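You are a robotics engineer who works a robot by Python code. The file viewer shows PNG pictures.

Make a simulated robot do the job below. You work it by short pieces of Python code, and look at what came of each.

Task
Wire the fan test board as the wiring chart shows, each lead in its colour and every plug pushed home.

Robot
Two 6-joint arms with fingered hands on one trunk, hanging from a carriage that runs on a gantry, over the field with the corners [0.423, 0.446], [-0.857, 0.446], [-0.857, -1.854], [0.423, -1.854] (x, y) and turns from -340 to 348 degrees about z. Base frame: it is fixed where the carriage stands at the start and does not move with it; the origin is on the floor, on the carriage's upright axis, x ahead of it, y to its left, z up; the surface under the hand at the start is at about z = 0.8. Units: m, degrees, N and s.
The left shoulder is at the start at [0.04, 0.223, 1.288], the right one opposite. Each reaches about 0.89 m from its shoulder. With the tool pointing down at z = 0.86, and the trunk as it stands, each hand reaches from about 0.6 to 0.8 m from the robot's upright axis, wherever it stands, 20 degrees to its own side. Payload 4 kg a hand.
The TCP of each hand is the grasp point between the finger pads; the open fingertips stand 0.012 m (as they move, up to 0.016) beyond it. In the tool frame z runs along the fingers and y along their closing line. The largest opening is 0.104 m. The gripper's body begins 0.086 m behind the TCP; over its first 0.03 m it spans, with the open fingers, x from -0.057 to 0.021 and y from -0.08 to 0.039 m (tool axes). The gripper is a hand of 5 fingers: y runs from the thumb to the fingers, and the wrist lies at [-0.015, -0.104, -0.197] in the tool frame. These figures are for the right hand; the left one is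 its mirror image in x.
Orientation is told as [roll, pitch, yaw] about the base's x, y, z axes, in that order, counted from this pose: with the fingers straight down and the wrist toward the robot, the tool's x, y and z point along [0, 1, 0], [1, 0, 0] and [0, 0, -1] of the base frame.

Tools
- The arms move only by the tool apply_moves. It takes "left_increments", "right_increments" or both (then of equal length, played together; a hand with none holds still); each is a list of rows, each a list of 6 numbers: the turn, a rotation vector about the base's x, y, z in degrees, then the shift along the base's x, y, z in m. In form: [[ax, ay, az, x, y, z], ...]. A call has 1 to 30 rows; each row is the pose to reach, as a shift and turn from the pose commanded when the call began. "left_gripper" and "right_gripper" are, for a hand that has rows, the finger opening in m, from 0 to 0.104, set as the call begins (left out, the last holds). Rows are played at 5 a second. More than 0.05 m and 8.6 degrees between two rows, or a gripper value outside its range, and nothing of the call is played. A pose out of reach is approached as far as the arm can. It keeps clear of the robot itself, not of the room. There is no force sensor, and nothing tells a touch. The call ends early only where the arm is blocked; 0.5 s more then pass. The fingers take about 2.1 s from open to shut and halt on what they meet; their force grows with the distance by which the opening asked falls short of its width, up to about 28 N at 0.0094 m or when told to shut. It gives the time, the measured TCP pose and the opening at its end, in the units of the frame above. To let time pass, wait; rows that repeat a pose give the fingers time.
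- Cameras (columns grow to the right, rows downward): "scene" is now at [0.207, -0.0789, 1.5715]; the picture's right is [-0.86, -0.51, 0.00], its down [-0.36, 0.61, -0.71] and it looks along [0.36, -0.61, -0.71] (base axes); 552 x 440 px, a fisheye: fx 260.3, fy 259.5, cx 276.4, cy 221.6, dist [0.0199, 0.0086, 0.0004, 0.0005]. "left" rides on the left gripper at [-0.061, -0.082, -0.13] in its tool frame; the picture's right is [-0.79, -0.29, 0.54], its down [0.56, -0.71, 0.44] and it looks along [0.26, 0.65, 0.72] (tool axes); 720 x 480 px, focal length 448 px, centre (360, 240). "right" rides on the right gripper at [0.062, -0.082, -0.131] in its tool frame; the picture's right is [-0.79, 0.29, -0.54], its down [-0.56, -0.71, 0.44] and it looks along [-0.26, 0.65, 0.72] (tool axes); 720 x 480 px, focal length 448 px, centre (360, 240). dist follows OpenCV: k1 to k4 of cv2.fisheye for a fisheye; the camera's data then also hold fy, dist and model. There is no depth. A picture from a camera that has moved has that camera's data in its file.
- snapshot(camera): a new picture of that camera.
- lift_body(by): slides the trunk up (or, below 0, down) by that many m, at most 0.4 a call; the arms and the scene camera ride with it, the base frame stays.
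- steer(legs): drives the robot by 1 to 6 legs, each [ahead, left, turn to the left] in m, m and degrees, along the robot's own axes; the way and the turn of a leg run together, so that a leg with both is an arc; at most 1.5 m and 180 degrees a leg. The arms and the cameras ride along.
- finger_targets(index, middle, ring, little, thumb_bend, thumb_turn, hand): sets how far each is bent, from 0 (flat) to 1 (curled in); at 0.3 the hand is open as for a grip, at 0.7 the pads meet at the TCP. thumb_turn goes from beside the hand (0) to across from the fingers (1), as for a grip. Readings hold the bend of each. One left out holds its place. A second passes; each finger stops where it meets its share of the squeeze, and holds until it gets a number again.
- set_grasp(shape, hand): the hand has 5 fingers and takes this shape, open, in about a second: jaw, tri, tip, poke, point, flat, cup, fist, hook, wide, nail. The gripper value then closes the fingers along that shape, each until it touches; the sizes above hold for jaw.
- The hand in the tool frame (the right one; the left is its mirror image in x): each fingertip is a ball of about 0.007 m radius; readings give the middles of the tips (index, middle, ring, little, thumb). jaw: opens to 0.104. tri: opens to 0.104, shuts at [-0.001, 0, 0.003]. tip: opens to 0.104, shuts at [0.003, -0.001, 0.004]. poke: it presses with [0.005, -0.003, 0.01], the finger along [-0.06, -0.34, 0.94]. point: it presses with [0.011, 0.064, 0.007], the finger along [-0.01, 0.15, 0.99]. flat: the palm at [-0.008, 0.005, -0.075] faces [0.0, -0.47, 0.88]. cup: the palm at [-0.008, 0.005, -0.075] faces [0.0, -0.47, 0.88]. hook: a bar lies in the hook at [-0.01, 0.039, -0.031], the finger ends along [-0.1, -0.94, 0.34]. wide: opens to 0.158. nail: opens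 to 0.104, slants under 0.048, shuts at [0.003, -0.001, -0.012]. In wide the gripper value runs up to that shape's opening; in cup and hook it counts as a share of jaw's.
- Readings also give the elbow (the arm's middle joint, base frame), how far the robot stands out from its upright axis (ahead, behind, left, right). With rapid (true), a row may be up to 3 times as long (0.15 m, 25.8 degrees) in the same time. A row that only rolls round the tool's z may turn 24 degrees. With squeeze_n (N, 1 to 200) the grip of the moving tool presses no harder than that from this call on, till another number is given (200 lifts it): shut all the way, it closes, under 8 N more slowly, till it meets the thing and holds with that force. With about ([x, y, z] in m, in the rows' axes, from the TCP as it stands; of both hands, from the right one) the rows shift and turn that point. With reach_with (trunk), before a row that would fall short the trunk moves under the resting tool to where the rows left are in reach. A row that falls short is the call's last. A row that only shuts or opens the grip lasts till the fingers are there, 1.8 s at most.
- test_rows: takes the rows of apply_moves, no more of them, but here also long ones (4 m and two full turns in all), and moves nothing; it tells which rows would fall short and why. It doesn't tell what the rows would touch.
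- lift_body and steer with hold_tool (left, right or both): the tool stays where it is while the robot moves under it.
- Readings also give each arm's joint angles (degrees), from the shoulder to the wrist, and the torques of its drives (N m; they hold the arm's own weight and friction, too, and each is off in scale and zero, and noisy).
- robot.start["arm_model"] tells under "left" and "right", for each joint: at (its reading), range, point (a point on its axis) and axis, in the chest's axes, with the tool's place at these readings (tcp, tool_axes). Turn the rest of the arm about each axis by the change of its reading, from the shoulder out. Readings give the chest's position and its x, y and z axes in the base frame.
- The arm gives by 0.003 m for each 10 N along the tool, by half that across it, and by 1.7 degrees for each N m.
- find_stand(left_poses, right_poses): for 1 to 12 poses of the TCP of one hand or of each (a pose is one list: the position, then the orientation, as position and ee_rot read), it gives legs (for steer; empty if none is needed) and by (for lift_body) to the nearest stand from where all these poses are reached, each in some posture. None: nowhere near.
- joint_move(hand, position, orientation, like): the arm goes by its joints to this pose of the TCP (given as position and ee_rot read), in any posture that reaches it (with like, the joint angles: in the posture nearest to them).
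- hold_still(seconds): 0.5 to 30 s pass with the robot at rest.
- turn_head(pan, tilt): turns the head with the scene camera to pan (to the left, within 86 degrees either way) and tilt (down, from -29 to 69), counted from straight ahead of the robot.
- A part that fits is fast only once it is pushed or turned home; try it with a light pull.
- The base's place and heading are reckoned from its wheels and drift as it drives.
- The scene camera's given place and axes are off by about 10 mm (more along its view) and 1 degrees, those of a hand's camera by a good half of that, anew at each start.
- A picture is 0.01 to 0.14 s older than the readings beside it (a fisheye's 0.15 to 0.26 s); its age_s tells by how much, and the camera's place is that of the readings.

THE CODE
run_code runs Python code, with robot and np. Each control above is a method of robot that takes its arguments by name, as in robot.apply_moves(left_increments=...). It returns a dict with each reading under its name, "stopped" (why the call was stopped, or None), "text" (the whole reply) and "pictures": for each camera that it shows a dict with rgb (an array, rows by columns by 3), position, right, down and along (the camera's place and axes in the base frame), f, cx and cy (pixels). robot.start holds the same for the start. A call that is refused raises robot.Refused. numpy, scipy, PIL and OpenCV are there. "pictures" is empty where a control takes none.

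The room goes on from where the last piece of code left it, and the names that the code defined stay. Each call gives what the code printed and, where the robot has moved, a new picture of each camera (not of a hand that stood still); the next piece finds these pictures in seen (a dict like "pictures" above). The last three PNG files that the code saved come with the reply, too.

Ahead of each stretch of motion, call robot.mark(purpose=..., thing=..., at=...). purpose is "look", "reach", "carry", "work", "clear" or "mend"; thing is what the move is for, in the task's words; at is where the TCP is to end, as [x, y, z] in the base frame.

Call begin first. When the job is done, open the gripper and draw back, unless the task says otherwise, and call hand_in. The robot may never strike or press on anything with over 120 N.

Request:
begin()

```text
The code runs in /workdir/runs/start0.
time: 0.0
left_position: [0.5912, 0.4254, 1.2083]
left_ee_rot: [0.0, 0.0, -0.1]
left_gripper_width: 0.1036
left_shape: jaw
left_bend: [0.3, 0.3, 0.3, 0.3, 0.3, 0.98]
left_fingertips: [[-0.0111, 0.0583, 0.0022], [0.0097, 0.0593, 0.0044], [0.0315, 0.0596, 0.0], [0.0544, 0.0545, -0.018], [0.0006, -0.059, 0.0021]]
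left_joint angles: [57.0, 26.4, 0.0, 95.1, 27.4, -114.6, 2.5]
left_joint torques: [18.42, 4.61, -0.54, 4.35, -0.4, 0.73, 0.12]
left_elbow: [0.317, 0.3776, 1.1441]
right_position: [0.2822, -0.3503, 1.3259]
right_ee_rot: [0.0, 0.0, 0.0]
right_gripper_width: 0.1038
right_shape: jaw
right_bend: [0.3, 0.3, 0.3, 0.3, 0.3, 0.98]
right_fingertips: [[0.0111, 0.0581, 0.0029], [-0.0103, 0.0595, 0.0038], [-0.0308, 0.0587, -0.0008], [-0.0547, 0.0542, -0.0179], [-0.0002, -0.0587, 0.0018]]
right_joint angles: [51.6, 98.8, 0.0, 123.9, -74.6, 97.2, -146.2]
right_joint torques: [4.2, 8.83, -0.78, -3.27, 0.3, -0.72, 0.08]
right_elbow: [0.018, -0.5618, 1.3432]
trunk travel left (down, up): [-0.461, 0.339]
robot x, y, heading: [0.0016, 0.0019, 0.2]
stands out: [0.668, 0.094, 0.487, 0.636]
chest position: [-0.0002, -0.0003, 1.2883]
chest axes: [[1.0, 0.0, 0.0], [0.0, 1.0, 0.0], [0.0, 0.0, 1.0]]
head pan, tilt: [-59.2, 45.1]
at 0 s; pictures: scene, right, left
```

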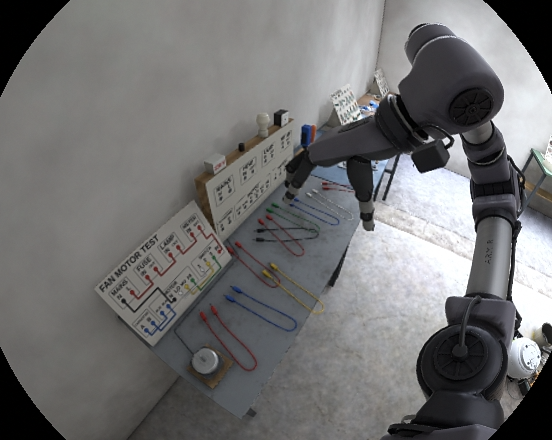

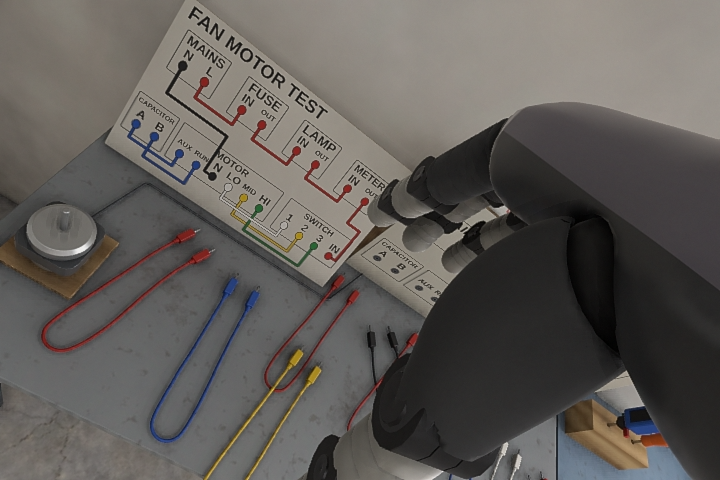

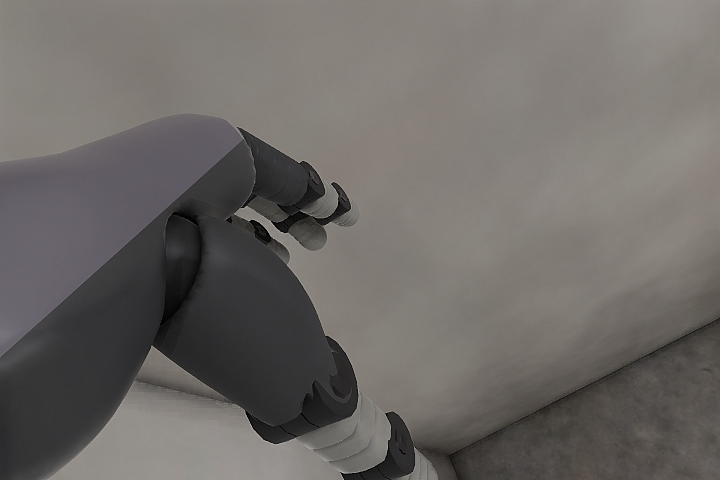

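```python
import json, pprint
s=robot.start
for k,v in s.items():
    if k=='pictures':
        for c,p in v.items():
            print(c,{kk:(vv if kk!='rgb' else vv.shape) for kk,vv in p.items()})
    elif k!='text': print(k,v)
from PIL import Image
import cv2,os
print(os.getcwd(),os.listdir('.'))
def save(a,n,sc=1,box=None):
    im=Image.fromarray(a)
    if box: im=im.crop(box)
    if sc!=1: im=im.resize((int(im.width*sc),int(im.height*sc)),Image.BICUBIC)
    im.save(n)
save(s['pictures']['right']['rgb'],'a.png',4,(90,0,420,310))
save(s['pictures']['scene']['rgb'],'b.png',4,(80,80,400,420))
print([m for m in dir(robot) if not m.startswith('_')])
```

```text
stopped None
time 0.0
left_position [0.5912, 0.4254, 1.2083]
left_ee_rot [0.0, 0.0, -0.1]
left_gripper_width 0.1036
left_shape jaw
left_bend [0.3, 0.3, 0.3, 0.3, 0.3, 0.98]
left_fingertips [[-0.0111, 0.0583, 0.0022], [0.0097, 0.0593, 0.0044], [0.0315, 0.0596, 0.0], [0.0544, 0.0545, -0.018], [0.0006, -0.059, 0.0021]]
left_joint angles [57.0, 26.4, 0.0, 95.1, 27.4, -114.6, 2.5]
left_joint torques [18.42, 4.61, -0.54, 4.35, -0.4, 0.73, 0.12]
left_elbow [0.317, 0.3776, 1.1441]
right_position [0.2822, -0.3503, 1.3259]
right_ee_rot [0.0, 0.0, 0.0]
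right_gripper_width 0.1038
right_shape jaw
right_bend [0.3, 0.3, 0.3, 0.3, 0.3, 0.98]
right_fingertips [[0.0111, 0.0581, 0.0029], [-0.0103, 0.0595, 0.0038], [-0.0308, 0.0587, -0.0008], [-0.0547, 0.0542, -0.0179], [-0.0002, -0.0587, 0.0018]]
right_joint angles [51.6, 98.8, 0.0, 123.9, -74.6, 97.2, -146.2]
right_joint torques [4.2, 8.83, -0.78, -3.27, 0.3, -0.72, 0.08]
right_elbow [0.018, -0.5618, 1.3432]
trunk travel left (down, up) [-0.461, 0.339]
robot x, y, heading [0.0016, 0.0019, 0.2]
stands out [0.668, 0.094, 0.487, 0.636]
chest position [-0.0002, -0.0003, 1.2883]
chest axes [[1.0, 0.0, 0.0], [0.0, 1.0, 0.0], [0.0, 0.0, 1.0]]
head pan, tilt [-59.2, 45.1]
scene {'position': array([ 0.207 , -0.0789,  1.5715]), 'right': array([-0.859 , -0.5119,  0.    ]), 'down': array([-0.3626,  0.6085, -0.7059]), 'along': array([ 0.3614, -0.6064, -0.7083]), 'f': 260.3, 'cx': 276.4, 'cy': 221.6, 'fy': 259.5, 'dist': array([0.0199, 0.0086, 0.0004, 0.0005]), 'model': 'fisheye', 'age_s': 0.202, 'rgb': (440, 552, 3)}
right {'position': array([ 0.1978, -0.2894,  1.4588]), 'right': array([ 0.2892, -0.7882,  0.5434]), 'down': array([-0.7054, -0.5591, -0.4356]), 'along': array([ 0.6471, -0.2573, -0.7176]), 'f': 447.9, 'cx': 360.0, 'cy': 240.0, 'age_s': 0.048, 'rgb': (480, 720, 3)}
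left {'position': array([0.509 , 0.364 , 1.3394]), 'right': array([-0.289 , -0.7881, -0.5436]), 'down': array([-0.7058,  0.559 , -0.4352]), 'along': array([ 0.6468,  0.258 , -0.7178]), 'f': 447.9, 'cx': 360.0, 'cy': 240.0, 'age_s': 0.015, 'rgb': (480, 720, 3)}
arm_model {'left': {'at': [57.0, 26.41, 0.0, 95.13, 27.36, -114.58, 2.51], 'range': [[-66.0, 170.0], [-23.0, 147.0], [0.0, 0.0], [2.0, 144.0], [-164.0, 164.0], [-115.0, 115.0], [-172.0, 172.0]], 'point': [[0.04, 0.1524, 0.0], [0.04, 0.223, 0.0], [0.1175, 0.2689, -0.0503], [0.315, 0.3761, -0.1424], [0.3861, 0.3856, -0.068], [0.4881, 0.4397, 0.1183], [0.5212, 0.4397, 0.0743]], 'axis': [[0.0, -1.0, 0.0], [0.5446, 0.0, 0.8387], [0.0, 0.0, 0.0], [0.3731, -0.8956, -0.2423], [-0.4752, 0.0398, -0.879], [-0.0349, -0.999, -0.0264], [-0.6019, 0.0, 0.7986]], 'slides': [False, False, False, False, False, False, False], 'tcp': [0.5925, 0.4247, -0.079], 'tool_axes': [[-0.0001, 1.0, 0.0], [1.0, 0.0001, 0.0001], [0.0001, 0.0, -1.0]]}, 'right': {'at': [51.56, 98.8, 0.0, 123.93, -74.63, 97.22, -146.22], 'range': [[-66.0, 170.0], [-23.0, 147.0], [0.0, 0.0], [2.0, 144.0], [-164.0, 164.0], [-115.0, 115.0], [-172.0, 172.0]], 'point': [[0.04, -0.1523, 0.0], [0.04, -0.223, 0.0], [0.0276, -0.325, 0.0098], [0.0176, -0.5631, 0.0565], [0.0827, -0.5334, 0.1311], [0.1773, -0.3655, 0.2355], [0.2104, -0.3655, 0.1916]], 'axis': [[0.0, -1.0, 0.0], [-0.6217, 0.0, -0.7833], [0.0, 0.0, 0.0], [-0.7741, 0.153, 0.6143], [0.5827, 0.5516, 0.5968], [-0.4439, 0.8312, -0.3348], [0.6021, 0.0, -0.7984]], 'slides': [False, False, False, False, False, False, False], 'tcp': [0.2818, -0.3505, 0.0383], 'tool_axes': [[0.0, 1.0, 0.0], [1.0, 0.0, 0.0004], [0.0004, 0.0, -1.0]]}}
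/workdir/runs/start0 ['now.json', '.link', '.new', '.mark', '.shown', 'printed.txt', 'pics']
['Refused', 'start']
at 0 s; pictures: a.png, b.png
```

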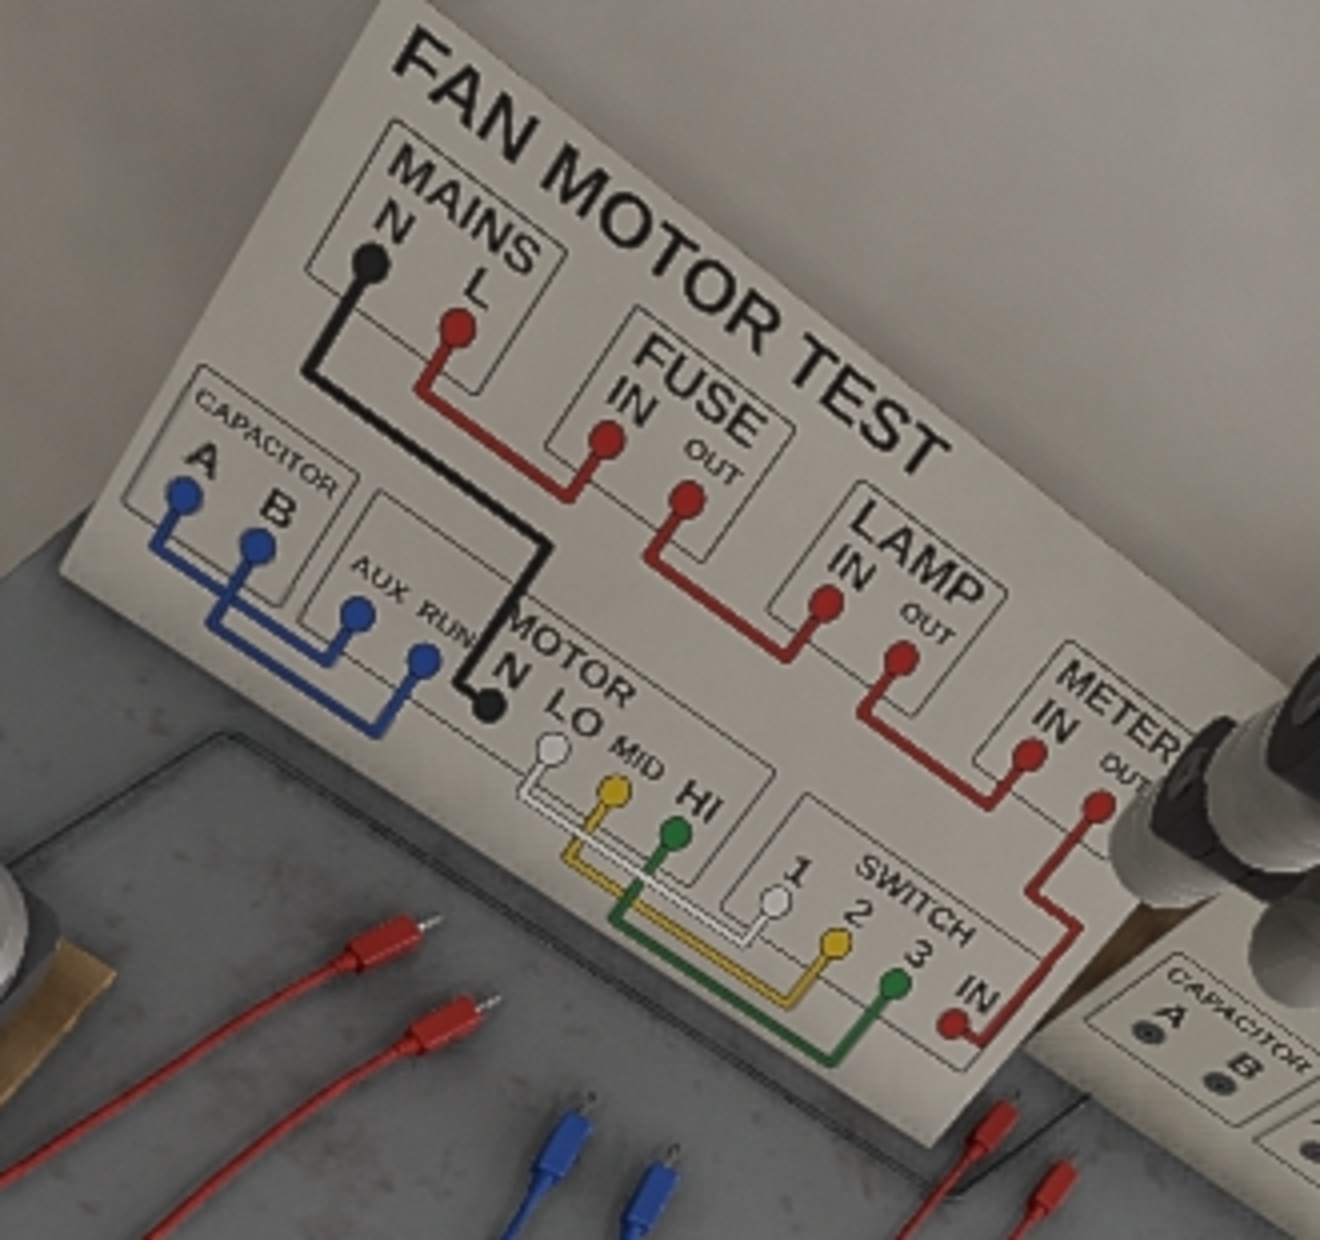

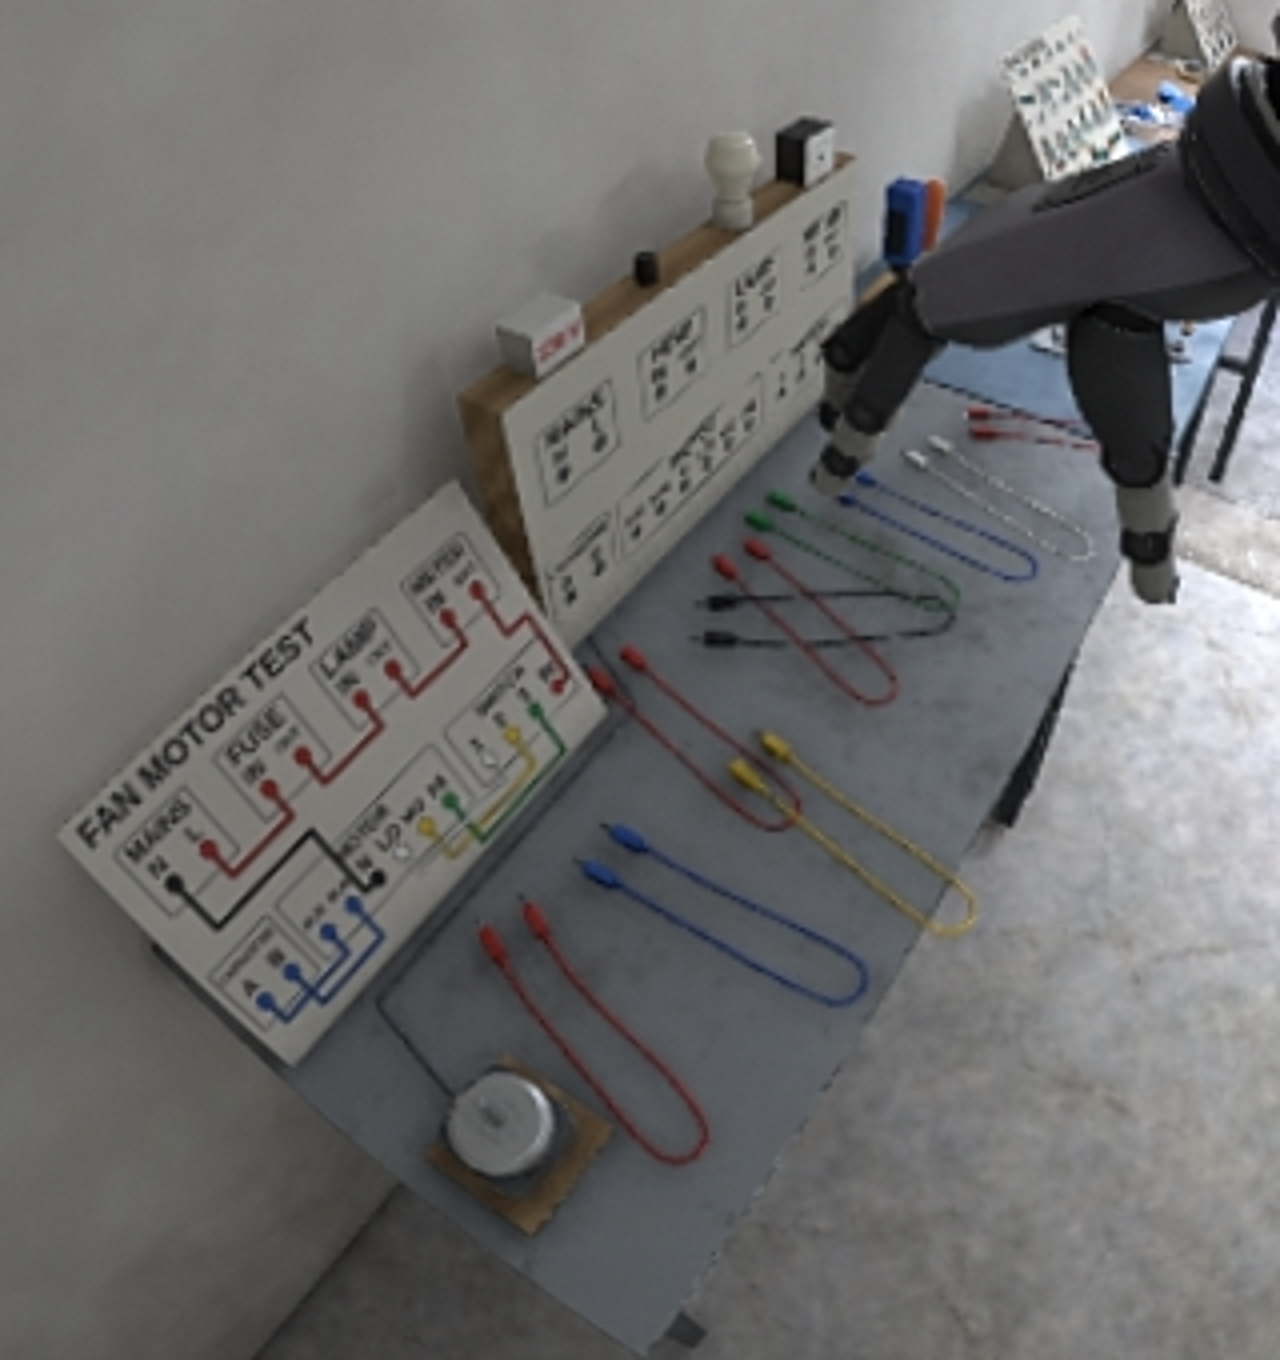

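```python
from scipy.spatial.transform import Rotation as Rot
from scipy.optimize import least_squares
np.set_printoptions(precision=4,suppress=True,linewidth=160)
def camR(c): return np.array([c['right'],c['down'],c['along']]).T
def ray_cam(c,uv):
    uv=np.atleast_2d(np.array(uv,float))
    if c.get('model')=='fisheye':
        x=(uv[:,0]-c['cx'])/c['f']; y=(uv[:,1]-c['cy'])/c['fy']
        td=np.hypot(x,y); t=td.copy(); k=c['dist']
        for _ in range(12):
            t=td/(1+k[0]*t**2+k[1]*t**4+k[2]*t**6+k[3]*t**8)
        s=np.sin(t)/np.maximum(td,1e-9)
        d=np.stack([x*s,y*s,np.cos(t)],1)
    else:
        d=np.stack([(uv[:,0]-c['cx'])/c['f'],(uv[:,1]-c['cy'])/c['f'],np.ones(len(uv))],1)
        d/=np.linalg.norm(d,axis=1)[:,None]
    return d
def ray(c,uv): return ray_cam(c,uv)@camR(c).T
def proj(c,P):
    P=np.atleast_2d(np.array(P,float)); q=(P-c['position'])@camR(c)
    if c.get('model')=='fisheye':
        r=np.hypot(q[:,0],q[:,1]); t=np.arctan2(r,q[:,2]); k=c['dist']
        td=t*(1+k[0]*t**2+k[1]*t**4+k[2]*t**6+k[3]*t**8)
        s=td/np.maximum(r,1e-12)
        return np.stack([c['cx']+c['f']*q[:,0]*s,c['cy']+c['fy']*q[:,1]*s],1)
    return np.stack([c['cx']+c['f']*q[:,0]/q[:,2],c['cy']+c['f']*q[:,1]/q[:,2]],1)
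def onz(c,uv,z):
    d=ray(c,uv); t=(z-c['position'][2])/d[:,2]
    return c['position']+d*t[:,None]
def onplane(c,uv,p0,n):
    d=ray(c,uv); t=((np.array(p0)-c['position'])@n)/(d@n)
    return c['position']+d*t[:,None]
def tri(obs):
    A=np.zeros((3,3));b=np.zeros(3)
    for c,uv in obs:
        d=ray(c,uv)[0]; M=np.eye(3)-np.outer(d,d); A+=M;b+=M@c['position']
    P=np.linalg.solve(A,b)
    return P,[np.round(proj(c,P)[0]-uv,1) for c,uv in obs]
S0=s['pictures']['scene'];R0=s['pictures']['right']
sc=lambda u,v:(80+u/4-.375,80+v/4-.375)
rc=lambda u,v:(90+u/4-.375,0+v/4-.375)
pairs={'red1a':((492,945),(385,942)),'red1b':((535,920),(445,1025)),'blue a':((598,873),(562,1148)),'blue b':((628,838),(650,1200)),'red2b':((632,658),(1052,1188)),
'capA':((570,597),(1148,1032)),'capB':((600,567),(1220,1083)),'chartN':((175,883),(370,262)),'chartA':((265,1001),(184,495)),'chartIN':((558,686),(952,1025)),'chartMO':((477,590),(1098,805))}
for k,(a,b) in pairs.items(): print(k,*tri([(S0,sc(*a)),(R0,rc(*b))]))
def topview(c,z=0.8,xr=(-0.6,1.0),yr=(-1.8,0.0),res=0.0015):
    xs=np.arange(xr[1],xr[0],-res); ys=np.arange(yr[1],yr[0],-res)
    X,Y=np.meshgrid(xs,ys,indexing='ij')
    P=np.stack([X.ravel(),Y.ravel(),np.full(X.size,z)],1)
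    uv=proj(c,P).astype(np.float32)
    return cv2.remap(c['rgb'],uv[:,0].reshape(X.shape),uv[:,1].reshape(X.shape),cv2.INTER_CUBIC)
t=topview(S0,0.8,(0,1.2),(-1.8,0.0)); save(t,'a.png')
t=topview(R0,0.8,(0,1.2),(-1.8,0.0)); save(t,'b.png')
print(onz(S0,[sc(640,1355),sc(1130,490),sc(960,860),sc(150,945)],0.8))
```

```text
red1a [ 0.5894 -0.2492  0.7909] [array([-0. , -0.1]), array([-0.4,  0.1])]
red1b [ 0.5723 -0.2872  0.7921] [array([0.1, 0.1]), array([ 0.1, -0.3])]
blue a [ 0.5548 -0.3526  0.7903] [array([0.2, 0.2]), array([ 0.4, -0.6])]
blue b [ 0.5523 -0.3931  0.7949] [array([ 0.1, -0. ]), array([-0. , -0.2])]
red2b [ 0.6645 -0.5547  0.8012] [array([0.2, 0.2]), array([ 0.3, -0.5])]
capA [ 0.7255 -0.5475  0.8613] [array([0.1, 0.1]), array([ 0.2, -0.3])]
capB [ 0.7182 -0.5873  0.8704] [array([0.2, 0.3]), array([ 0.5, -0.5])]
chartN [ 0.7389 -0.1064  0.9489] [array([0.2, 0.3]), array([ 0.5, -0.5])]
chartA [ 0.6819 -0.0901  0.8419] [array([0.2, 0.3]), array([ 0.4, -0.5])]
chartIN [ 0.6742 -0.4636  0.8485] [array([0.2, 0.2]), array([ 0.4, -0.5])]
chartMO [ 0.7339 -0.4519  0.9517] [array([0.1, 0.2]), array([ 0.4, -0.4])]
[[ 0.304  -0.0498  0.8   ]
 [ 0.3206 -1.0574  0.8   ]
 [ 0.2984 -0.5155  0.8   ]
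 [ 0.8391 -0.056   0.8   ]]
at 0 s; pictures: a.png, b.png
```

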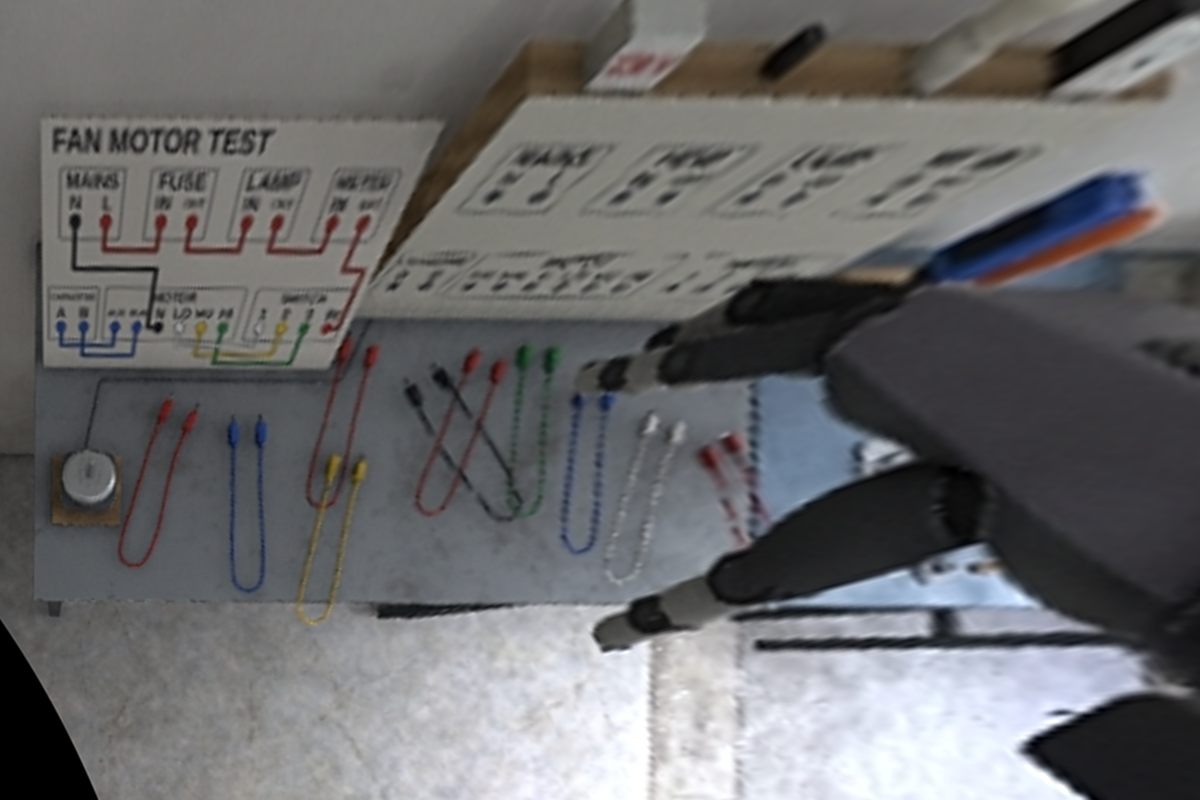

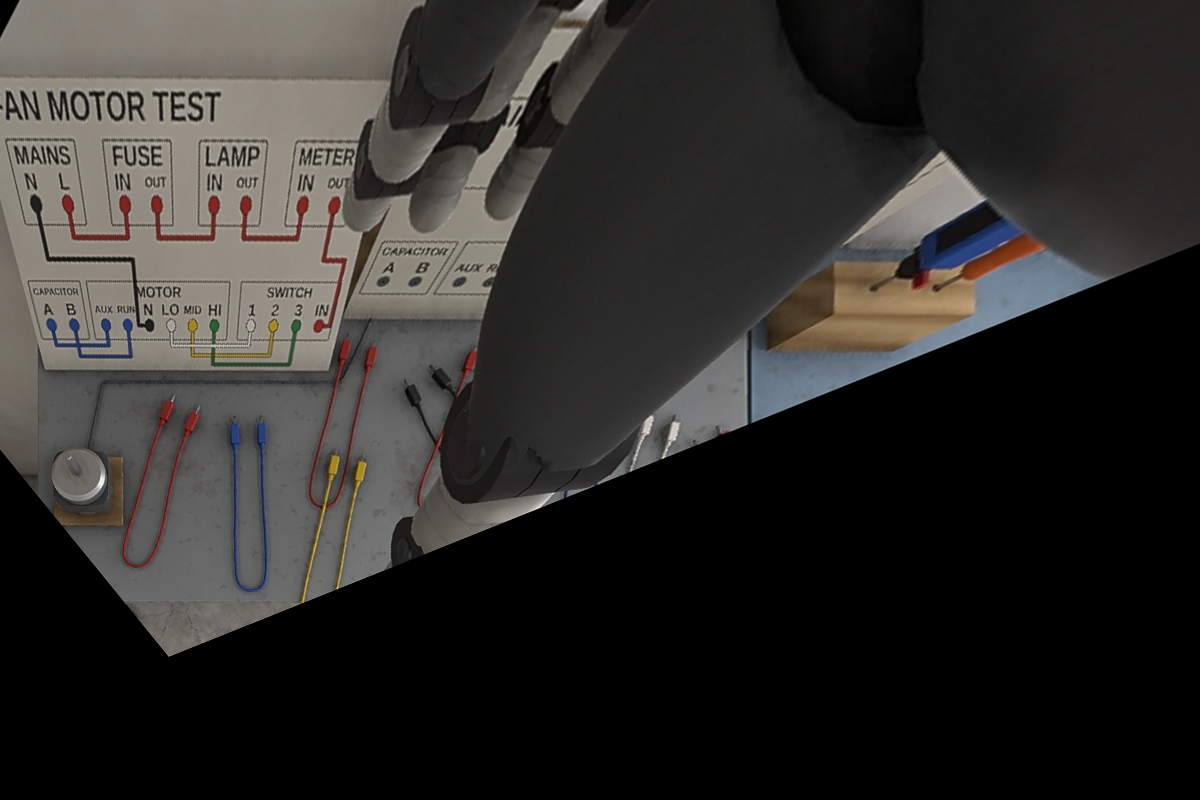

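```python
AM=s['arm_model']
R_ref=np.array([[0,1,0],[1,0,0],[0,0,-1.]]).T
def R_of(e): return Rot.from_euler('xyz',e,degrees=True).as_matrix()@R_ref
def e_of(R): return Rot.from_matrix(R@R_ref.T).as_euler('xyz',degrees=True)
def rv(v): return Rot.from_rotvec(np.array(v,float),degrees=True).as_matrix()
def fk(h,q,pts=False):
    m=AM[h]; R=np.eye(3); t=np.zeros(3); P=[]
    for i in range(7):
        p=np.array(m['point'][i]); P.append(R@p+t)
        a=np.array(m['axis'][i])
        if np.linalg.norm(a)<.5: continue
        Ri=rv(a/np.linalg.norm(a)*(q[i]-m['at'][i]))
        t=t+R@(p-Ri@p); R=R@Ri
    out=(R@np.array(m['tcp'])+t, R@np.array(m['tool_axes']).T)
    return out+(np.array(P),) if pts else out
idx=[0,1,3,4,5,6]
def ik(h,p,R,q0):
    rg=np.array(AM[h]['range'])[idx]
    def f(x):
        q=np.zeros(7);q[idx]=x
        pp,RR=fk(h,q)
        return np.r_[(pp-p)*1000,Rot.from_matrix(RR@R.T).as_rotvec()*200]
    x0=np.clip(np.array(q0,float)[idx],rg[:,0]+.01,rg[:,1]-.01)
    r=least_squares(f,x0,bounds=(rg[:,0],rg[:,1]),max_nfev=40)
    q=np.zeros(7);q[idx]=r.x
    return q,np.linalg.norm(r.fun),np.min(np.minimum(r.x-rg[:,0],rg[:,1]-r.x))
def Rgrasp(h,yaw,phi,pitch=0,roll=0):
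    # plug axis yaw (deg), tool tilt phi forward, plug pitch down, roll about the plug axis
    sg=1 if h=='right' else -1
    c,s_=np.cos(np.radians(phi)),np.sin(np.radians(phi))
    z=np.array([s_,0,-c]); y=np.array([0,-sg,0.]); x=np.cross(y,z)
    return rv([0,0,yaw])@rv([0,pitch,0])@rv([roll,0,0])@np.array([x,y,z]).T
for h in ['left','right']:
    print(h,fk(h,s[h+'_joint angles'])[0])
rng=np.random.default_rng(0)
def allik(h,p,R,n=14):
    rg=np.array(AM[h]['range']); out=[]
    for i in range(n):
        q,e,m=ik(h,p,R,rng.uniform(rg[:,0],rg[:,1]))
        if e<1 and not any(np.abs(q-o[0]).max()<2 for o in out): out.append((q,m))
    return out
for x in (0.45,0.6):
  for y in (0,-0.25,-0.45):
    for z in (-0.3,-0.48):
        print(x,y,z,[(np.round(q).astype(int).tolist(),round(m)) for q,m in allik('right',np.array([x,y,z]),Rgrasp('right',0,30),8)])
```

```text
left [ 0.5925  0.4245 -0.0792]
right [ 0.2818 -0.3504  0.0386]
0.45 0 -0.3 []
0.45 0 -0.48 []
0.45 -0.25 -0.3 [([2, -13, 0, 139, 130, 100, -111], 5)]
0.45 -0.25 -0.48 [([-7, -21, 0, 96, -62, -64, 108], 2)]
0.45 -0.45 -0.3 [([2, 22, 0, 124, -18, -100, 97], 15)]
0.45 -0.45 -0.48 [([-7, 13, 0, 99, -28, -69, 110], 36)]
0.6 0 -0.3 []
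0.6 0 -0.48 []
0.6 -0.25 -0.3 [([27, -19, 0, 88, -57, -86, 93], 4)]
0.6 -0.25 -0.48 [([18, -4, 0, 85, 138, 77, -79], 19), ([19, -14, 0, 66, -57, -67, 117], 9)]
0.6 -0.45 -0.3 [([27, 11, 0, 91, -26, -88, 92], 27)]
0.6 -0.45 -0.48 [([20, 9, 0, 67, -33, -62, 109], 32)]
at 0 s; pictures: none, as the robot has not moved
```

```python
def fkv(h,Q):
    m=AM[h]; n=len(Q); R=np.tile(np.eye(3),(n,1,1)); t=np.zeros((n,3)); P=[];A=[]
    for i in idx:
        p=np.array(m['point'][i]); a=np.array(m['axis'][i]); a=a/np.linalg.norm(a)
        P.append(R@p+t); A.append(R@a)
        th=np.radians(Q[:,i]-m['at'][i]); K=np.array([[0,-a[2],a[1]],[a[2],0,-a[0]],[-a[1],a[0],0]])
        Ri=np.eye(3)+np.sin(th)[:,None,None]*K+(1-np.cos(th))[:,None,None]*(K@K)
        t=t+np.einsum('nij,nj->ni',R,p-Ri@p); R=R@Ri
    return R@np.array(m['tcp'])+t, R@np.array(m['tool_axes']).T, np.stack(P,1), np.stack(A,1)
def ikv(h,p,R,Q0,it=40):
    rg=np.array(AM[h]['range']); Q=np.array(Q0,float).copy()
    for _ in range(it):
        pp,RR,P,A=fkv(h,Q)
        e=np.concatenate([p-pp,0.2*Rot.from_matrix(R@RR.transpose(0,2,1)).as_rotvec()],1)
        J=np.concatenate([np.cross(A,pp[:,None]-P),0.2*A],2).transpose(0,2,1)
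        dq=np.einsum('nji,nj->ni',J,np.linalg.solve(J@J.transpose(0,2,1)+1e-4*np.eye(6),e[...,None])[...,0])
        dq*=np.minimum(1,0.4/np.maximum(np.abs(dq).max(1),1e-9))[:,None]
        Q[:,idx]+=np.degrees(dq); Q=np.clip(Q,rg[:,0],rg[:,1])
    err=np.linalg.norm(e,axis=1); mg=np.minimum(Q-rg[:,0],rg[:,1]-Q)[:,idx].min(1)
    return Q,err,mg
def wsmap(h,R,z,q0):
    xs=np.arange(0.8,0.19,-0.05); ys=np.arange(0.3,-0.81,-0.05)
    X,Y=np.meshgrid(xs,ys,indexing='ij'); p=np.stack([X.ravel(),Y.ravel(),np.full(X.size,z)],1)
    Q,e,m=ikv(h,p,np.tile(R,(len(p),1,1)),np.tile(q0,(len(p),1)))
    m=np.where(e<1e-3,m,-1).reshape(X.shape)
    print('     '+' '.join('%3d'%round(y*100) for y in ys))
    for x,r in zip(xs,m): print('%.2f '%x+' '.join('%3d'%v if v>=0 else '  .' for v in r))
for q0 in ([10,10,0,90,-30,-70,100],[10,10,0,90,140,80,-80]):
  for z in (-0.4,-0.55):
    print(q0,z); wsmap('right',Rgrasp('right',0,30),z,q0)
```

```text
[10, 10, 0, 90, -30, -70, 100] -0.4
      30  25  20  15  10   5   0  -5 -10 -15 -20 -25 -30 -35 -40 -45 -50 -55 -60 -65 -70 -75 -80
0.80   .   .   .   .   .   .   .   .   .   .   .   .   .   .   .   .   .   .   .   .   .   .   .
0.75   .   .   .   .   .   .   .   .   .   .   0  12  16  21  19   7   .   .   .   .   .   .   .
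0.70   .   .   .   .   .   .   .   .   .   2   6  10  15  20  25  30  35  31   2   .   .   .   .
0.65   .   .   .   .   .   .   .   .   .   .   3   8  14  19  25  31  36  41  45  32   .   .   .
0.60   .   .   .   .   .   .   .   .   .   .   0   6  12  19  26  32  39  44  49  53  42   .   .
0.55   .   .   .   .   .   .   .   .   .   .   .   3  10  18  26  34  39  42  47  53  59  45   .
0.50   .   .   .   .   .   .   .   .   .   .   .   0   8  17  27  34  36  40  45  51  57  61  44
0.45   .   .   .   .   .   .   .   .   .   .   .   .   5  16  28  32  34  37  43  49  55  61  59
0.40   .   .   .   .   .   .   .   .   .   .   .   .   2  15  23  24  26  29  34  25  25  37  49
0.35   .   .   .   .   .   .   .   .   .   .   .   .   .  14  16  17  19   .   .   .   .   .   .
0.30   .   .   .   .   .   .   .   .   .   .   .   .   .  11  10  11   7   .   .   .   .   .   .
0.25   .   .   .   .   .   .   .   .   .   .   .   .   .   6   6   8   .   .   .   .   .   .   .
0.20   .   .   .   .   .   .   .   .   .   .   .   .   .   3   4   .   .   .   .   .   .   .   .
[10, 10, 0, 90, -30, -70, 100] -0.55
      30  25  20  15  10   5   0  -5 -10 -15 -20 -25 -30 -35 -40 -45 -50 -55 -60 -65 -70 -75 -80
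0.80   .   .   .   .   .   .   .   .   .   .   .   .   .   .   .   .   .   .   .   .   .   .   .
0.75   .   .   .   .   .   .   .   .   .   .   .   .   .   .   .   .   .   .   .   .   .   .   .
0.70   .   .   .   .   .   .   .   .   .   .   .   .   .   .   .   .   .   .   .   .   .   .   .
0.65   .   .   .   .   .   .   .   .   .   3   8  12  17  21  26  23   8   .   .   .   .   .   .
0.60   .   .   .   .   .   .   .   .   .   2   6  11  16  21  26  30  35  33  15   .   .   .   .
0.55   .   .   .   .   .   .   .   .   .   0   4   9  14  20  26  31  37  41  43  28   .   .   .
0.50   .   .   .   .   .   .   .   .   .   .   2   7  13  20  26  32  38  44  48  48  33   .   .
0.45   .   .   .   .   .   .   .   .   .   .   0   6  12  19  27  34  40  46  51  55  49  31   .
0.40   .   .   .   .   .   .   .   .   .   .   .   4  11  19  27  35  43  49  48  50  54  46  19
0.35   .   .   .   .   .   .   .   .   .   .   .   2  10  19  28  37  42  41  40  40  44  53  38
0.30   .   .   .   .   .   .   .   .   .   .   .   1   9  19  28  33  33  32  30  29  30  38  45
0.25   .   .   .   .   .   .   .   .   .   .   .   0   9  19  26  25  24  22  18  14  13  15  32
0.20   .   .   .   .   .   .   .   .   .   .   .   0   9  18  18  17  15  12   4   .   .   .   .
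[10, 10, 0, 90, 140, 80, -80] -0.4
      30  25  20  15  10   5   0  -5 -10 -15 -20 -25 -30 -35 -40 -45 -50 -55 -60 -65 -70 -75 -80
0.80   .   .   .   .   .   .   .   .   .   .   .   .   .   .   .   .   .   .   .   .   .   .   .
0.75   .   .   .   .   .   .   .   .   .   .  15  20  21  17  13  10   .   .   .   .   .   .   .
0.70   .   .   .   .   .   .   .   0   3   8  13  19  19  13   8   3   .   .   .   .   .   .   .
0.65   .   .   .   .   .   .   .   .   0   5  12  19  18  11   4   .   .   .   .   .   .   .   .
0.60   .   .   .   .   .   .   .   .   .   2   9  18  17   9   1   .   .   .   .   .   .   .   .
0.55   .   .   .   .   .   .   .   .   .   .   7  17  16   6   .   .   .   .   .   .   .   .   .
0.50   .   .   .   .   .   .   .   .   .   .   3  15  15   4   .   .   .   .   .   .   .   .   .
0.45   .   .   .   .   .   .   .   .   .   .   .  14  15   2   .   .   .   .   .   .   .   .   .
0.40   .   .   .   .   .   .   .   .   .   .   .   8   9   0   .   .   .   .   .   .   .   .   .
0.35   .   .   .   .   .   .   .   .   .   .   .   2   2   .   .   .   .   .   .   .   .   .   .
0.30   .   .   .   .   .   .   .   .   .   .   .   .   .   .   .   .   .   .   .   .   .   .   .
0.25   .   .   .   .   .   .   .   .   .   .   .   .   .   .   .   .   .   .   .   .   .   .   .
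0.20   .   .   .   .   .   .   .   .   .   .   .   .   .   .   .   .   .   .   .   .   .   .   .
[10, 10, 0, 90, 140, 80, -80] -0.55
      30  25  20  15  10   5   0  -5 -10 -15 -20 -25 -30 -35 -40 -45 -50 -55 -60 -65 -70 -75 -80
0.80   .   .   .   .   .   .   .   .   .   .   .   .   .   .   .   .   .   .   .   .   .   .   .
0.75   .   .   .   .   .   .   .   .   .   .   .   .   .   .   .   .   .   .   .   .   .   .   .
0.70   .   .   .   .   .   .   .   .   .   .   .   .   .   .   .   .   .   .   .   .   .   .   .
0.65   .   .   .   .   .   .   .   .   .   9  14  19  24  19  14  10   8   .   .   .   .   .   .
0.60   .   .   .   .   .   .   .   .   2   7  13  19  22  16  10   5   0   .   .   .   .   .   .
0.55   .   .   .   .   .   .   .   .   .   5  11  18  21  14   7   1   .   .   .   .   .   .   .
0.50   .   .   .   .   .   .   .   .   .   2  10  18  20  12   5   .   .   .   .   .   .   .   .
0.45   .   .   .   .   .   .   .   .   .   .   8  17  20  12   4   .   .   .   .   .   .   .   .
0.40   .   .   .   .   .   .   .   .   .   .   6  16  20  11   3   .   .   .   .   .   .   .   .
0.35   .   .   .   .   .   .   .   .   .   .   4  15  20  12   4   .   .   .   .   .   .   .   .
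0.30   .   .   .   .   .   .   .   .   .   .   1  14  21  13   5   .   .   .   .   .   .   .   .
0.25   .   .   .   .   .   .   .   .   .   .   0  14  19  15   7   1   .   .   .   .   .   .   .
0.20   .   .   .   .   .   .   .   .   .   .   .  13  17  17  11   5   1   .   .   .   .   .   .
at 0 s; pictures: none, as the robot has not moved
```

```python
def wsmap2(h,R,z,q0,head,xs=np.arange(0.9,0.29,-0.05),ys=np.arange(0.4,-0.81,-0.05)):
    X,Y=np.meshgrid(xs,ys,indexing='ij'); p=np.stack([X.ravel(),Y.ravel(),np.full(X.size,z)],1)
    H=rv([0,0,-head])
    Q,e,m=ikv(h,p@H.T,np.tile(H@R,(len(p),1,1)),np.tile(q0,(len(p),1)))
    m=np.where(e<1e-3,m,-1).reshape(X.shape)
    print('     '+' '.join('%3d'%round(y*100) for y in ys))
    for x,r in zip(xs,m): print('%.2f '%x+' '.join('%3d'%v if v>=0 else '  .' for v in r))
qA=[10,10,0,90,-30,-70,100]
for head in (30,55):
  for z,R in ((-0.5,Rgrasp('right',0,35)),(-0.3,Rgrasp('right',0,35,12))):
    print(head,z); wsmap2('right',R,z,qA,head)
```

```text
30 -0.5
      40  35  30  25  20  15  10   5   0  -5 -10 -15 -20 -25 -30 -35 -40 -45 -50 -55 -60 -65 -70 -75 -80
0.90   .   .   .   .   .   .   .   .   .   .   .   .   .   .   .   .   .   .   .   .   .   .   .   .   .
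0.85   .   .   .   .   .   .   .   .   .   .   .   .   .   .   .   .   .   .   .   .   .   .   .   .   .
0.80   .   .   .   .   .   .   .   .   .   .   .  21  28  31  33  31  26  10   .   .   .   .   .   .   .
0.75   .   .   .   .   .   .   .   .  10  21  26  30  32  34  35  35  35  36  38  23   .   .   .   .   .
0.70   .   .   .   .   .   .   .  12  16  20  25  30  34  34  33  32  31  30  30  32  37   .   .   .   .
0.65   .   .   .   .   .   .   7   9  13  17  22  27  33  33  31  29  26  23  20  20  23  30   .   .   .
0.60   .   .   .   .   .   1   3   6   9  13  18  24  31  32  29  25  19  14   9   6   6  10  23   .   .
0.55   .   .   .   .   .   .   .   1   5   9  14  21  28  31  26  20  13   5   .   .   .   .   .  19   .
0.50   .   .   .   .   .   .   .   .   0   4   9  16  24  30  24  17   7   .   .   .   .   .   .   .  16
0.45   .   .   .   .   .   .   .   .   .   .   4  11  19  28  22  14   3   .   .   .   .   .   .   .   .
0.40   .   .   .   .   .   .   .   .   .   .   .   5  13  23  20  11   0   .   .   .   .   .   .   .   .
0.35   .   .   .   .   .   .   .   .   .   .   .   .   7  17  17   9   .   .   .   .   .   .   .   .   .
0.30   .   .   .   .   .   .   .   .   .   .   .   .   1  11  10   4   .   .   .   .   .   .   .   .   .
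30 -0.3
      40  35  30  25  20  15  10   5   0  -5 -10 -15 -20 -25 -30 -35 -40 -45 -50 -55 -60 -65 -70 -75 -80
0.90   .   .   .   .   .   .   .   .   .   .   .   .   .   .   .   .   .   .   .   .   .   .   .   .   .
0.85   .   .   .   .   .   .   .   .   .   .  17  29  30  30  32  36  33  24   .   .   .   .   .   .   .
0.80   .   .   .   .   .   .   .   .  22  20  19  18  18  19  21  23  27  32  38  38   .   .   .   .   .
0.75   .   .   .   .   .   .  12  15  13  12  11  10  10  10  12  15  19  25  32  39  14   .   .   .   .
0.70   .   .   .   .   .   6   8   9   8   6   5   4   3   3   5   9  16   .   .   .   .   .  35   .   .
0.65   .   .   .   .   .   1   4   5   4   3   1   0   .   .   .   7   .   .   .   .   .   .   .   .   .
0.60   .   .   .   .   .   .   .   2   3   2   0   .   .   .   .   .   .   .   .   .   .   .   .   .   .
0.55   .   .   .   .   .   .   .   .   1   3   0   .   .   .   .   .   .   .   .   .   .   .   .   .   .
0.50   .   .   .   .   .   .   .   .   .   .   2   .   .   .   .   .   .   .   .   .   .   .   .   .   .
0.45   .   .   .   .   .   .   .   .   .   .   .   2   .   .   .   .   .   .   .   .   .   .   .   .   .
0.40   .   .   .   .   .   .   .   .   .   .   .   .   1   .   .   .   .   .   .   .   .   .   .   .   .
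0.35   .   .   .   .   .   .   .   .   .   .   .   .   .   .   .   .   .   .   .   .   .   .   .   .   .
0.30   .   .   .   .   .   .   .   .   .   .   .   .   .   .   .   .   .   .   .   .   .   .   .   .   .
55 -0.5
      40  35  30  25  20  15  10   5   0  -5 -10 -15 -20 -25 -30 -35 -40 -45 -50 -55 -60 -65 -70 -75 -80
0.90   .   .   .   .   .   .   .   .   .   .   .   .   .   .   .   .   .   .   .   .   .   .   .   .   .
0.85   .   .   .   .   .   .   .   .   7  19  21  21  21  21  20  22  21   .   .   .   .   .   .   .   .
0.80   .   .   .   .   .   .   4  16  18  19  19  17  15  12   9   7   7  11  22   .   .   .   .   .   .
0.75   .   .   .   .   .   8  14  17  18  18  16  12   8   3   .   .   .   .   .   7   .   .   .   .   .
0.70   .   .   .   .   4  12  16  17  18  16  13   8   2   .   .   .   .   .   .   .   .   .   .   .   .
0.65   .   .   .   .   8  13  16  17  17  15  11   5   .   .   .   .   .   .   .   .   .   .   .   .   .
0.60   .   .   .   2   9  14  15  14  14  14  11   4   .   .   .   .   .   .   .   .   .   .  10   .   .
0.55   .   .   .   3   9  14  14  13  13  13  11   5   .   .   .   .   .   .   .   .   .   .   .   .   .
0.50   .   .   .   3   7   9  12  14  14  14  12   6   .   .   .   .   .   .   .   .   .   .   .   .   .
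0.45   .   .   .   0   1   3   5   8  11  16  13   8   0   .   .   .   .   .   .   .   .   .   .   .   .
0.40   .   .   .   .   .   .   .   0   3   7  12   9   2   .   .   .   .   .   .   .   .   .   .   .   .
0.35   .   .   .   .   .   .   .   .   .   .   2   8   2   .   .   .   .   .   .   .   .   .   .   .   .
0.30   .   .   .   .   .   .   .   .   .   .   .   .   0   .   .   .   .   .   .   .   .   .   .   .   .
55 -0.3
      40  35  30  25  20  15  10   5   0  -5 -10 -15 -20 -25 -30 -35 -40 -45 -50 -55 -60 -65 -70 -75 -80
0.90   .   .   .   .   .   .   .   .  22  23  22  22  24  27  33  41  11   .   .   .   .   .   .   .   .
0.85   .   .   .   .   .   .  19  14  11   9   9  11  18   .   .   .   .   .   .   .   .   .   .   .   .
0.80   .   .   .   .   9  10   6   3   1   0   0   9   .   .   .   .   .   .   .   .   .   .   .   .   .
0.75   .   .   .  13   5   1   .   .   .   .   .   .   .   .   .   .   .   .   .   .   .   .   .   .   .
0.70   .   .  11   2   .   .   .   .   .   .   .   .   .   .   .   .   .   .   .   .   .   .   .   .   .
0.65   .   .   0   .   .   .   .   .   .   .   .   .   .   .   .   .   .   .   .   .   .   .   .   .   .
0.60   .   0   .   .   .   .   .   .   .   .   .   .   .   .   .   .   .   .   .   .   .   .   .   .   .
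0.55   .   .   .   .   .   .   .   .   .   .   .   .   .   .   .   .   .   .   .   .   .   .   .   .   .
0.50   .   .   .   .   .   .   .   .   .   .   .   .   .   .   .   .   .   .   .   .   .   .   .   .   .
0.45   .   .   .   .   .   .   .   .   .   .   .   .   .   .   .   .   .   .   .   .   .   .   .   .   .
0.40   .   .   .   .   .   .   .   .   .   .   .   .   .   .   .   .   .   .   .   .   .   .   .   .   .
0.35   .   .   .   .   .   .   .   .   .   .   .   .   .   .   .   .   .   .   .   .   .   .   .   .   .
0.30   .   .   .   .   .   .   .   .   .   .   .   .   .   .   .   .   .   .   .   .   .   .   .   .   .
at 0 s; pictures: none, as the robot has not moved
```

```python
dys=np.arange(-0.1,-0.81,-0.05)
cases=[('pick.66',0.66,0.805,Rgrasp('right',0,30)),('pick.5',0.5,0.805,Rgrasp('right',0,30)),('pick-20',0.6,0.805,Rgrasp('right',-20,30)),('pick+30',0.6,0.805,Rgrasp('right',30,30)),
('low',0.70,0.87,Rgrasp('right',0,30,12)),('lowpre',0.62,0.9,Rgrasp('right',0,30,12)),('up',0.73,1.0,Rgrasp('right',0,30,12)),('uppre',0.66,1.02,Rgrasp('right',0,30,12))]
for head,xr,zc in ((0,0.1,1.39),(0,0.05,1.34),(0,0.1,1.34),(15,0.0,1.34),(-15,0.15,1.34),(0,0.05,1.29)):
    print('head',head,'x',xr,'z',zc); print(' '*9+' '.join('%3d'%round(y*100) for y in dys))
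    H=rv([0,0,-head])
    for n,x,z,R in cases:
        p=np.stack([np.full(len(dys),x-xr),dys,np.full(len(dys),z-zc)],1)
        Q,e,m=ikv('right',p@H.T,np.tile(H@R,(len(p),1,1)),np.tile(qA,(len(p),1)))
        print('%-8s '%n+' '.join('%3d'%v if ee<1e-3 else '  .' for v,ee in zip(m,e)))
print(onz(s['pictures']['left'],[(452,455),(719,318)],0))
```

```text
head 0 x 0.1 z 1.39
         -10 -15 -20 -25 -30 -35 -40 -45 -50 -55 -60 -65 -70 -75 -80
pick.66    .   2   6  11  16  21  26  31  36  36  20   .   .   .   .
pick.5     .   .   0   6  13  20  27  34  41  46  46  48  47  29   .
pick-20    .   .   3   7  12  17  23  28  33  35  35  24   .   .   .
pick+30    .   4   9  15  21  28  34  40  45  49  50  35   .   .   .
low        .   1   5  10  15  20  25  30  35  35  19   .   .   .   .
lowpre     .   .   0   6  12  19  26  32  39  44  49  53  41   .   .
up         .   .   3   8  14  19  25  31  36  41  45  30   .   .   .
uppre      .   .   .   4  11  18  22  23  25  29  34  40  47  34   .
head 0 x 0.05 z 1.34
         -10 -15 -20 -25 -30 -35 -40 -45 -50 -55 -60 -65 -70 -75 -80
pick.66    .   2   6  11  15  20  25  30  35  34  18   .   .   .   .
pick.5     .   .   .   5  12  19  27  34  41  47  53  57  54  38   .
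pick-20    .   .   2   7  12  17  22  28  33  38  38  23   .   .   .
pick+30    .   2   8  14  21  27  34  40  45  50  52  37   .   .   .
low        .   2   6  10  15  20  25  30  34  23   .   .   .   .   .
lowpre     .   .   1   6  13  19  25  32  37  41  46  49  32   .   .
up         .   0   5   9  14  20  25  30  35  38  24   .   .   .   .
uppre      .   .   0   6  12  19  20  22  24  28  33  40  37   .   .
head 0 x 0.1 z 1.34
         -10 -15 -20 -25 -30 -35 -40 -45 -50 -55 -60 -65 -70 -75 -80
pick.66    .   .   4   9  14  20  26  31  37  41  45  31   .   .   .
pick.5     .   .   .   3  10  19  27  36  44  49  49  50  54  51  31
pick-20    .   .   0   5  10  16  22  28  34  39  43  44  31   .   .
pick+30    .   0   6  13  20  28  35  42  48  53  57  54  36   .   .
low        .   .   4   9  14  19  25  31  36  41  40  22   .   .   .
lowpre     .   .   .   4  11  18  26  30  33  36  41  47  54  36   .
up         .   .   2   7  13  19  25  27  30  34  39  41  15   .   .
uppre      .   .   .   3  10  16  15  16  19  22  27  33  40  43   .
head 15 x 0.0 z 1.34
         -10 -15 -20 -25 -30 -35 -40 -45 -50 -55 -60 -65 -70 -75 -80
pick.66   11  15  19  24  29  35  40  45  45  36  16   .   .   .   .
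pick.5     1   6  12  19  26  34  41  38  35  33  33  35  41  33   .
pick-20    7  11  16  21  26  30  32  32  33  34  36  22   .   .   .
pick+30   11  17  23  30  37  43  50  55  60  59  50  34   .   .   .
low       12  16  21  26  31  36  41  44  37  25   .   .   .   .   .
lowpre     7  12  18  23  23  24  26  30  34  40  46  50  31   .   .
up        12  17  21  22  23  24  27  31  36  41  24   .   .   .   .
uppre      8  12  12  11  11  12  14  17  21  27  33  40  37   .   .
head -15 x 0.15 z 1.34
         -10 -15 -20 -25 -30 -35 -40 -45 -50 -55 -60 -65 -70 -75 -80
pick.66    .   .   .   .   2   7  13  18  23  28  33  25   .   .   .
pick.5     .   .   .   .   .   7  14  22  30  37  43  47  51  49  27
pick-20    .   .   .   .   .   4  10  15  21  26  31  35  25   .   .
pick+30    .   .   .   .   7  14  21  28  34  40  44  48  31   .   .
low        .   .   .   .   0   5  10  16  21  26  30  11   .   .   .
lowpre     .   .   .   .   .   2   9  16  23  29  35  39  43  30   .
up         .   .   .   .   .   2   8  14  20  25  30  34   .   .   .
uppre      .   .   .   .   .   .   7  14  22  27  31  36  42  37   .
head 0 x 0.05 z 1.29
         -10 -15 -20 -25 -30 -35 -40 -45 -50 -55 -60 -65 -70 -75 -80
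pick.66    .   0   4   9  14  20  25  31  36  41  41  25   .   .   .
pick.5     .   .   .   1   9  18  27  36  44  51  56  57  62  55  36
pick-20    .   .   0   5  10  16  22  28  34  39  44  43  27   .   .
pick+30    .   .   5  13  20  28  35  42  49  54  58  54  35   .   .
low        .   0   5   9  14  20  25  30  35  39  25   .   .   .   .
lowpre     .   .   .   5  12  19  25  27  29  33  38  44  45  19   .
up         .   .   4   9  14  19  25  28  32  37  33   .   .   .   .
uppre      .   .   .   5  12  14  14  16  18  22  27  34  42  12   .
[[0.8297 0.8341 0.    ]
 [0.8274 0.0629 0.    ]]
at 0 s; pictures: none, as the robot has not moved
```

```python
LOG=[]
def keep(r,tag=''):
    global last
    last=r; LOG.append((tag,r))
    if r.get('stopped'): print('STOPPED',r['stopped'])
    return r
def show(r=None):
    r=r or last
    print('t',r['time'],'pos',r['right_position'],'rot',r['right_ee_rot'],'w',r['right_gripper_width'],'q',r['right_joint angles'],'base',r['robot x, y, heading'],'chest',r['chest position'])
def leg_to(x,y,hd,r=None):
    x0,y0,h0=(r or last)['robot x, y, heading']; th=np.radians(hd-h0)
    d=(rv([0,0,-h0])@np.array([x-x0,y-y0,0]))[:2]
    if abs(th)>1e-4:
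        V=np.array([[np.sin(th),-(1-np.cos(th))],[1-np.cos(th),np.sin(th)]])/th; d=np.linalg.solve(V,d)
    return [float(d[0]),float(d[1]),float(hd-h0)]
last=s
robot.mark(purpose='reach',thing='stand in front of the test board and its leads',at=[0.38,-0.80,1.326])
keep(robot.steer(legs=[leg_to(0.04,-0.5,10)])); show()
keep(robot.turn_head(pan=-35,tilt=45)); show()
print(last['text'])
```

```text
t 3.2 pos [0.3745, -0.7956, 1.3257] rot [0.0, 0.0, 9.8] w 0.1038 q [51.6, 98.8, 0.0, 123.9, -74.6, 97.2, -146.2] base [0.0339, -0.4989, 9.6] chest [0.0364, -0.4983, 1.2885]
t 4.5 pos [0.3745, -0.7959, 1.3256] rot [0.0, 0.0, 9.8] w 0.1038 q [51.6, 98.8, 0.0, 123.9, -74.6, 97.2, -146.2] base [0.0339, -0.4994, 9.6] chest [0.0364, -0.4985, 1.2885]
time: 4.5
left_position: [0.549, 0.0199, 1.2093]
left_ee_rot: [0.0, 0.0, 9.9]
left_gripper_width: 0.1036
left_shape: jaw
left_bend: [0.3, 0.3, 0.3, 0.3, 0.3, 0.98]
left_fingertips: [[-0.0111, 0.0583, 0.0022], [0.0097, 0.0593, 0.0044], [0.0315, 0.0596, 0.0], [0.0544, 0.0545, -0.018], [0.0006, -0.059, 0.0021]]
left_joint angles: [57.0, 26.4, 0.0, 95.1, 27.4, -114.6, 2.5]
left_joint torques: [18.67, 4.51, -0.33, 4.32, -0.4, 0.74, 0.1]
left_elbow: [0.2864, -0.075, 1.1462]
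right_position: [0.3745, -0.7959, 1.3256]
right_ee_rot: [0.0, 0.0, 9.8]
right_gripper_width: 0.1038
right_shape: jaw
right_bend: [0.3, 0.3, 0.3, 0.3, 0.3, 0.98]
right_fingertips: [[0.0111, 0.0581, 0.0029], [-0.0103, 0.0595, 0.0038], [-0.0308, 0.0587, -0.0008], [-0.0547, 0.0542, -0.0179], [-0.0002, -0.0587, 0.0018]]
right_joint angles: [51.6, 98.8, 0.0, 123.9, -74.6, 97.2, -146.2]
right_joint torques: [4.1, 8.76, -0.86, -3.27, 0.31, -0.68, 0.08]
right_elbow: [0.1477, -1.0509, 1.3466]
trunk travel left (down, up): [-0.461, 0.339]
robot x, y, heading: [0.0339, -0.4994, 9.6]
stands out: [0.668, 0.094, 0.487, 0.636]
chest position: [0.0364, -0.4985, 1.2885]
chest axes: [[0.9854, 0.1704, 0.0], [-0.1704, 0.9854, 0.0], [0.0, 0.0, 1.0]]
head pan, tilt: [-35.0, 45.1]
at 4 s; pictures: scene, right, left
```

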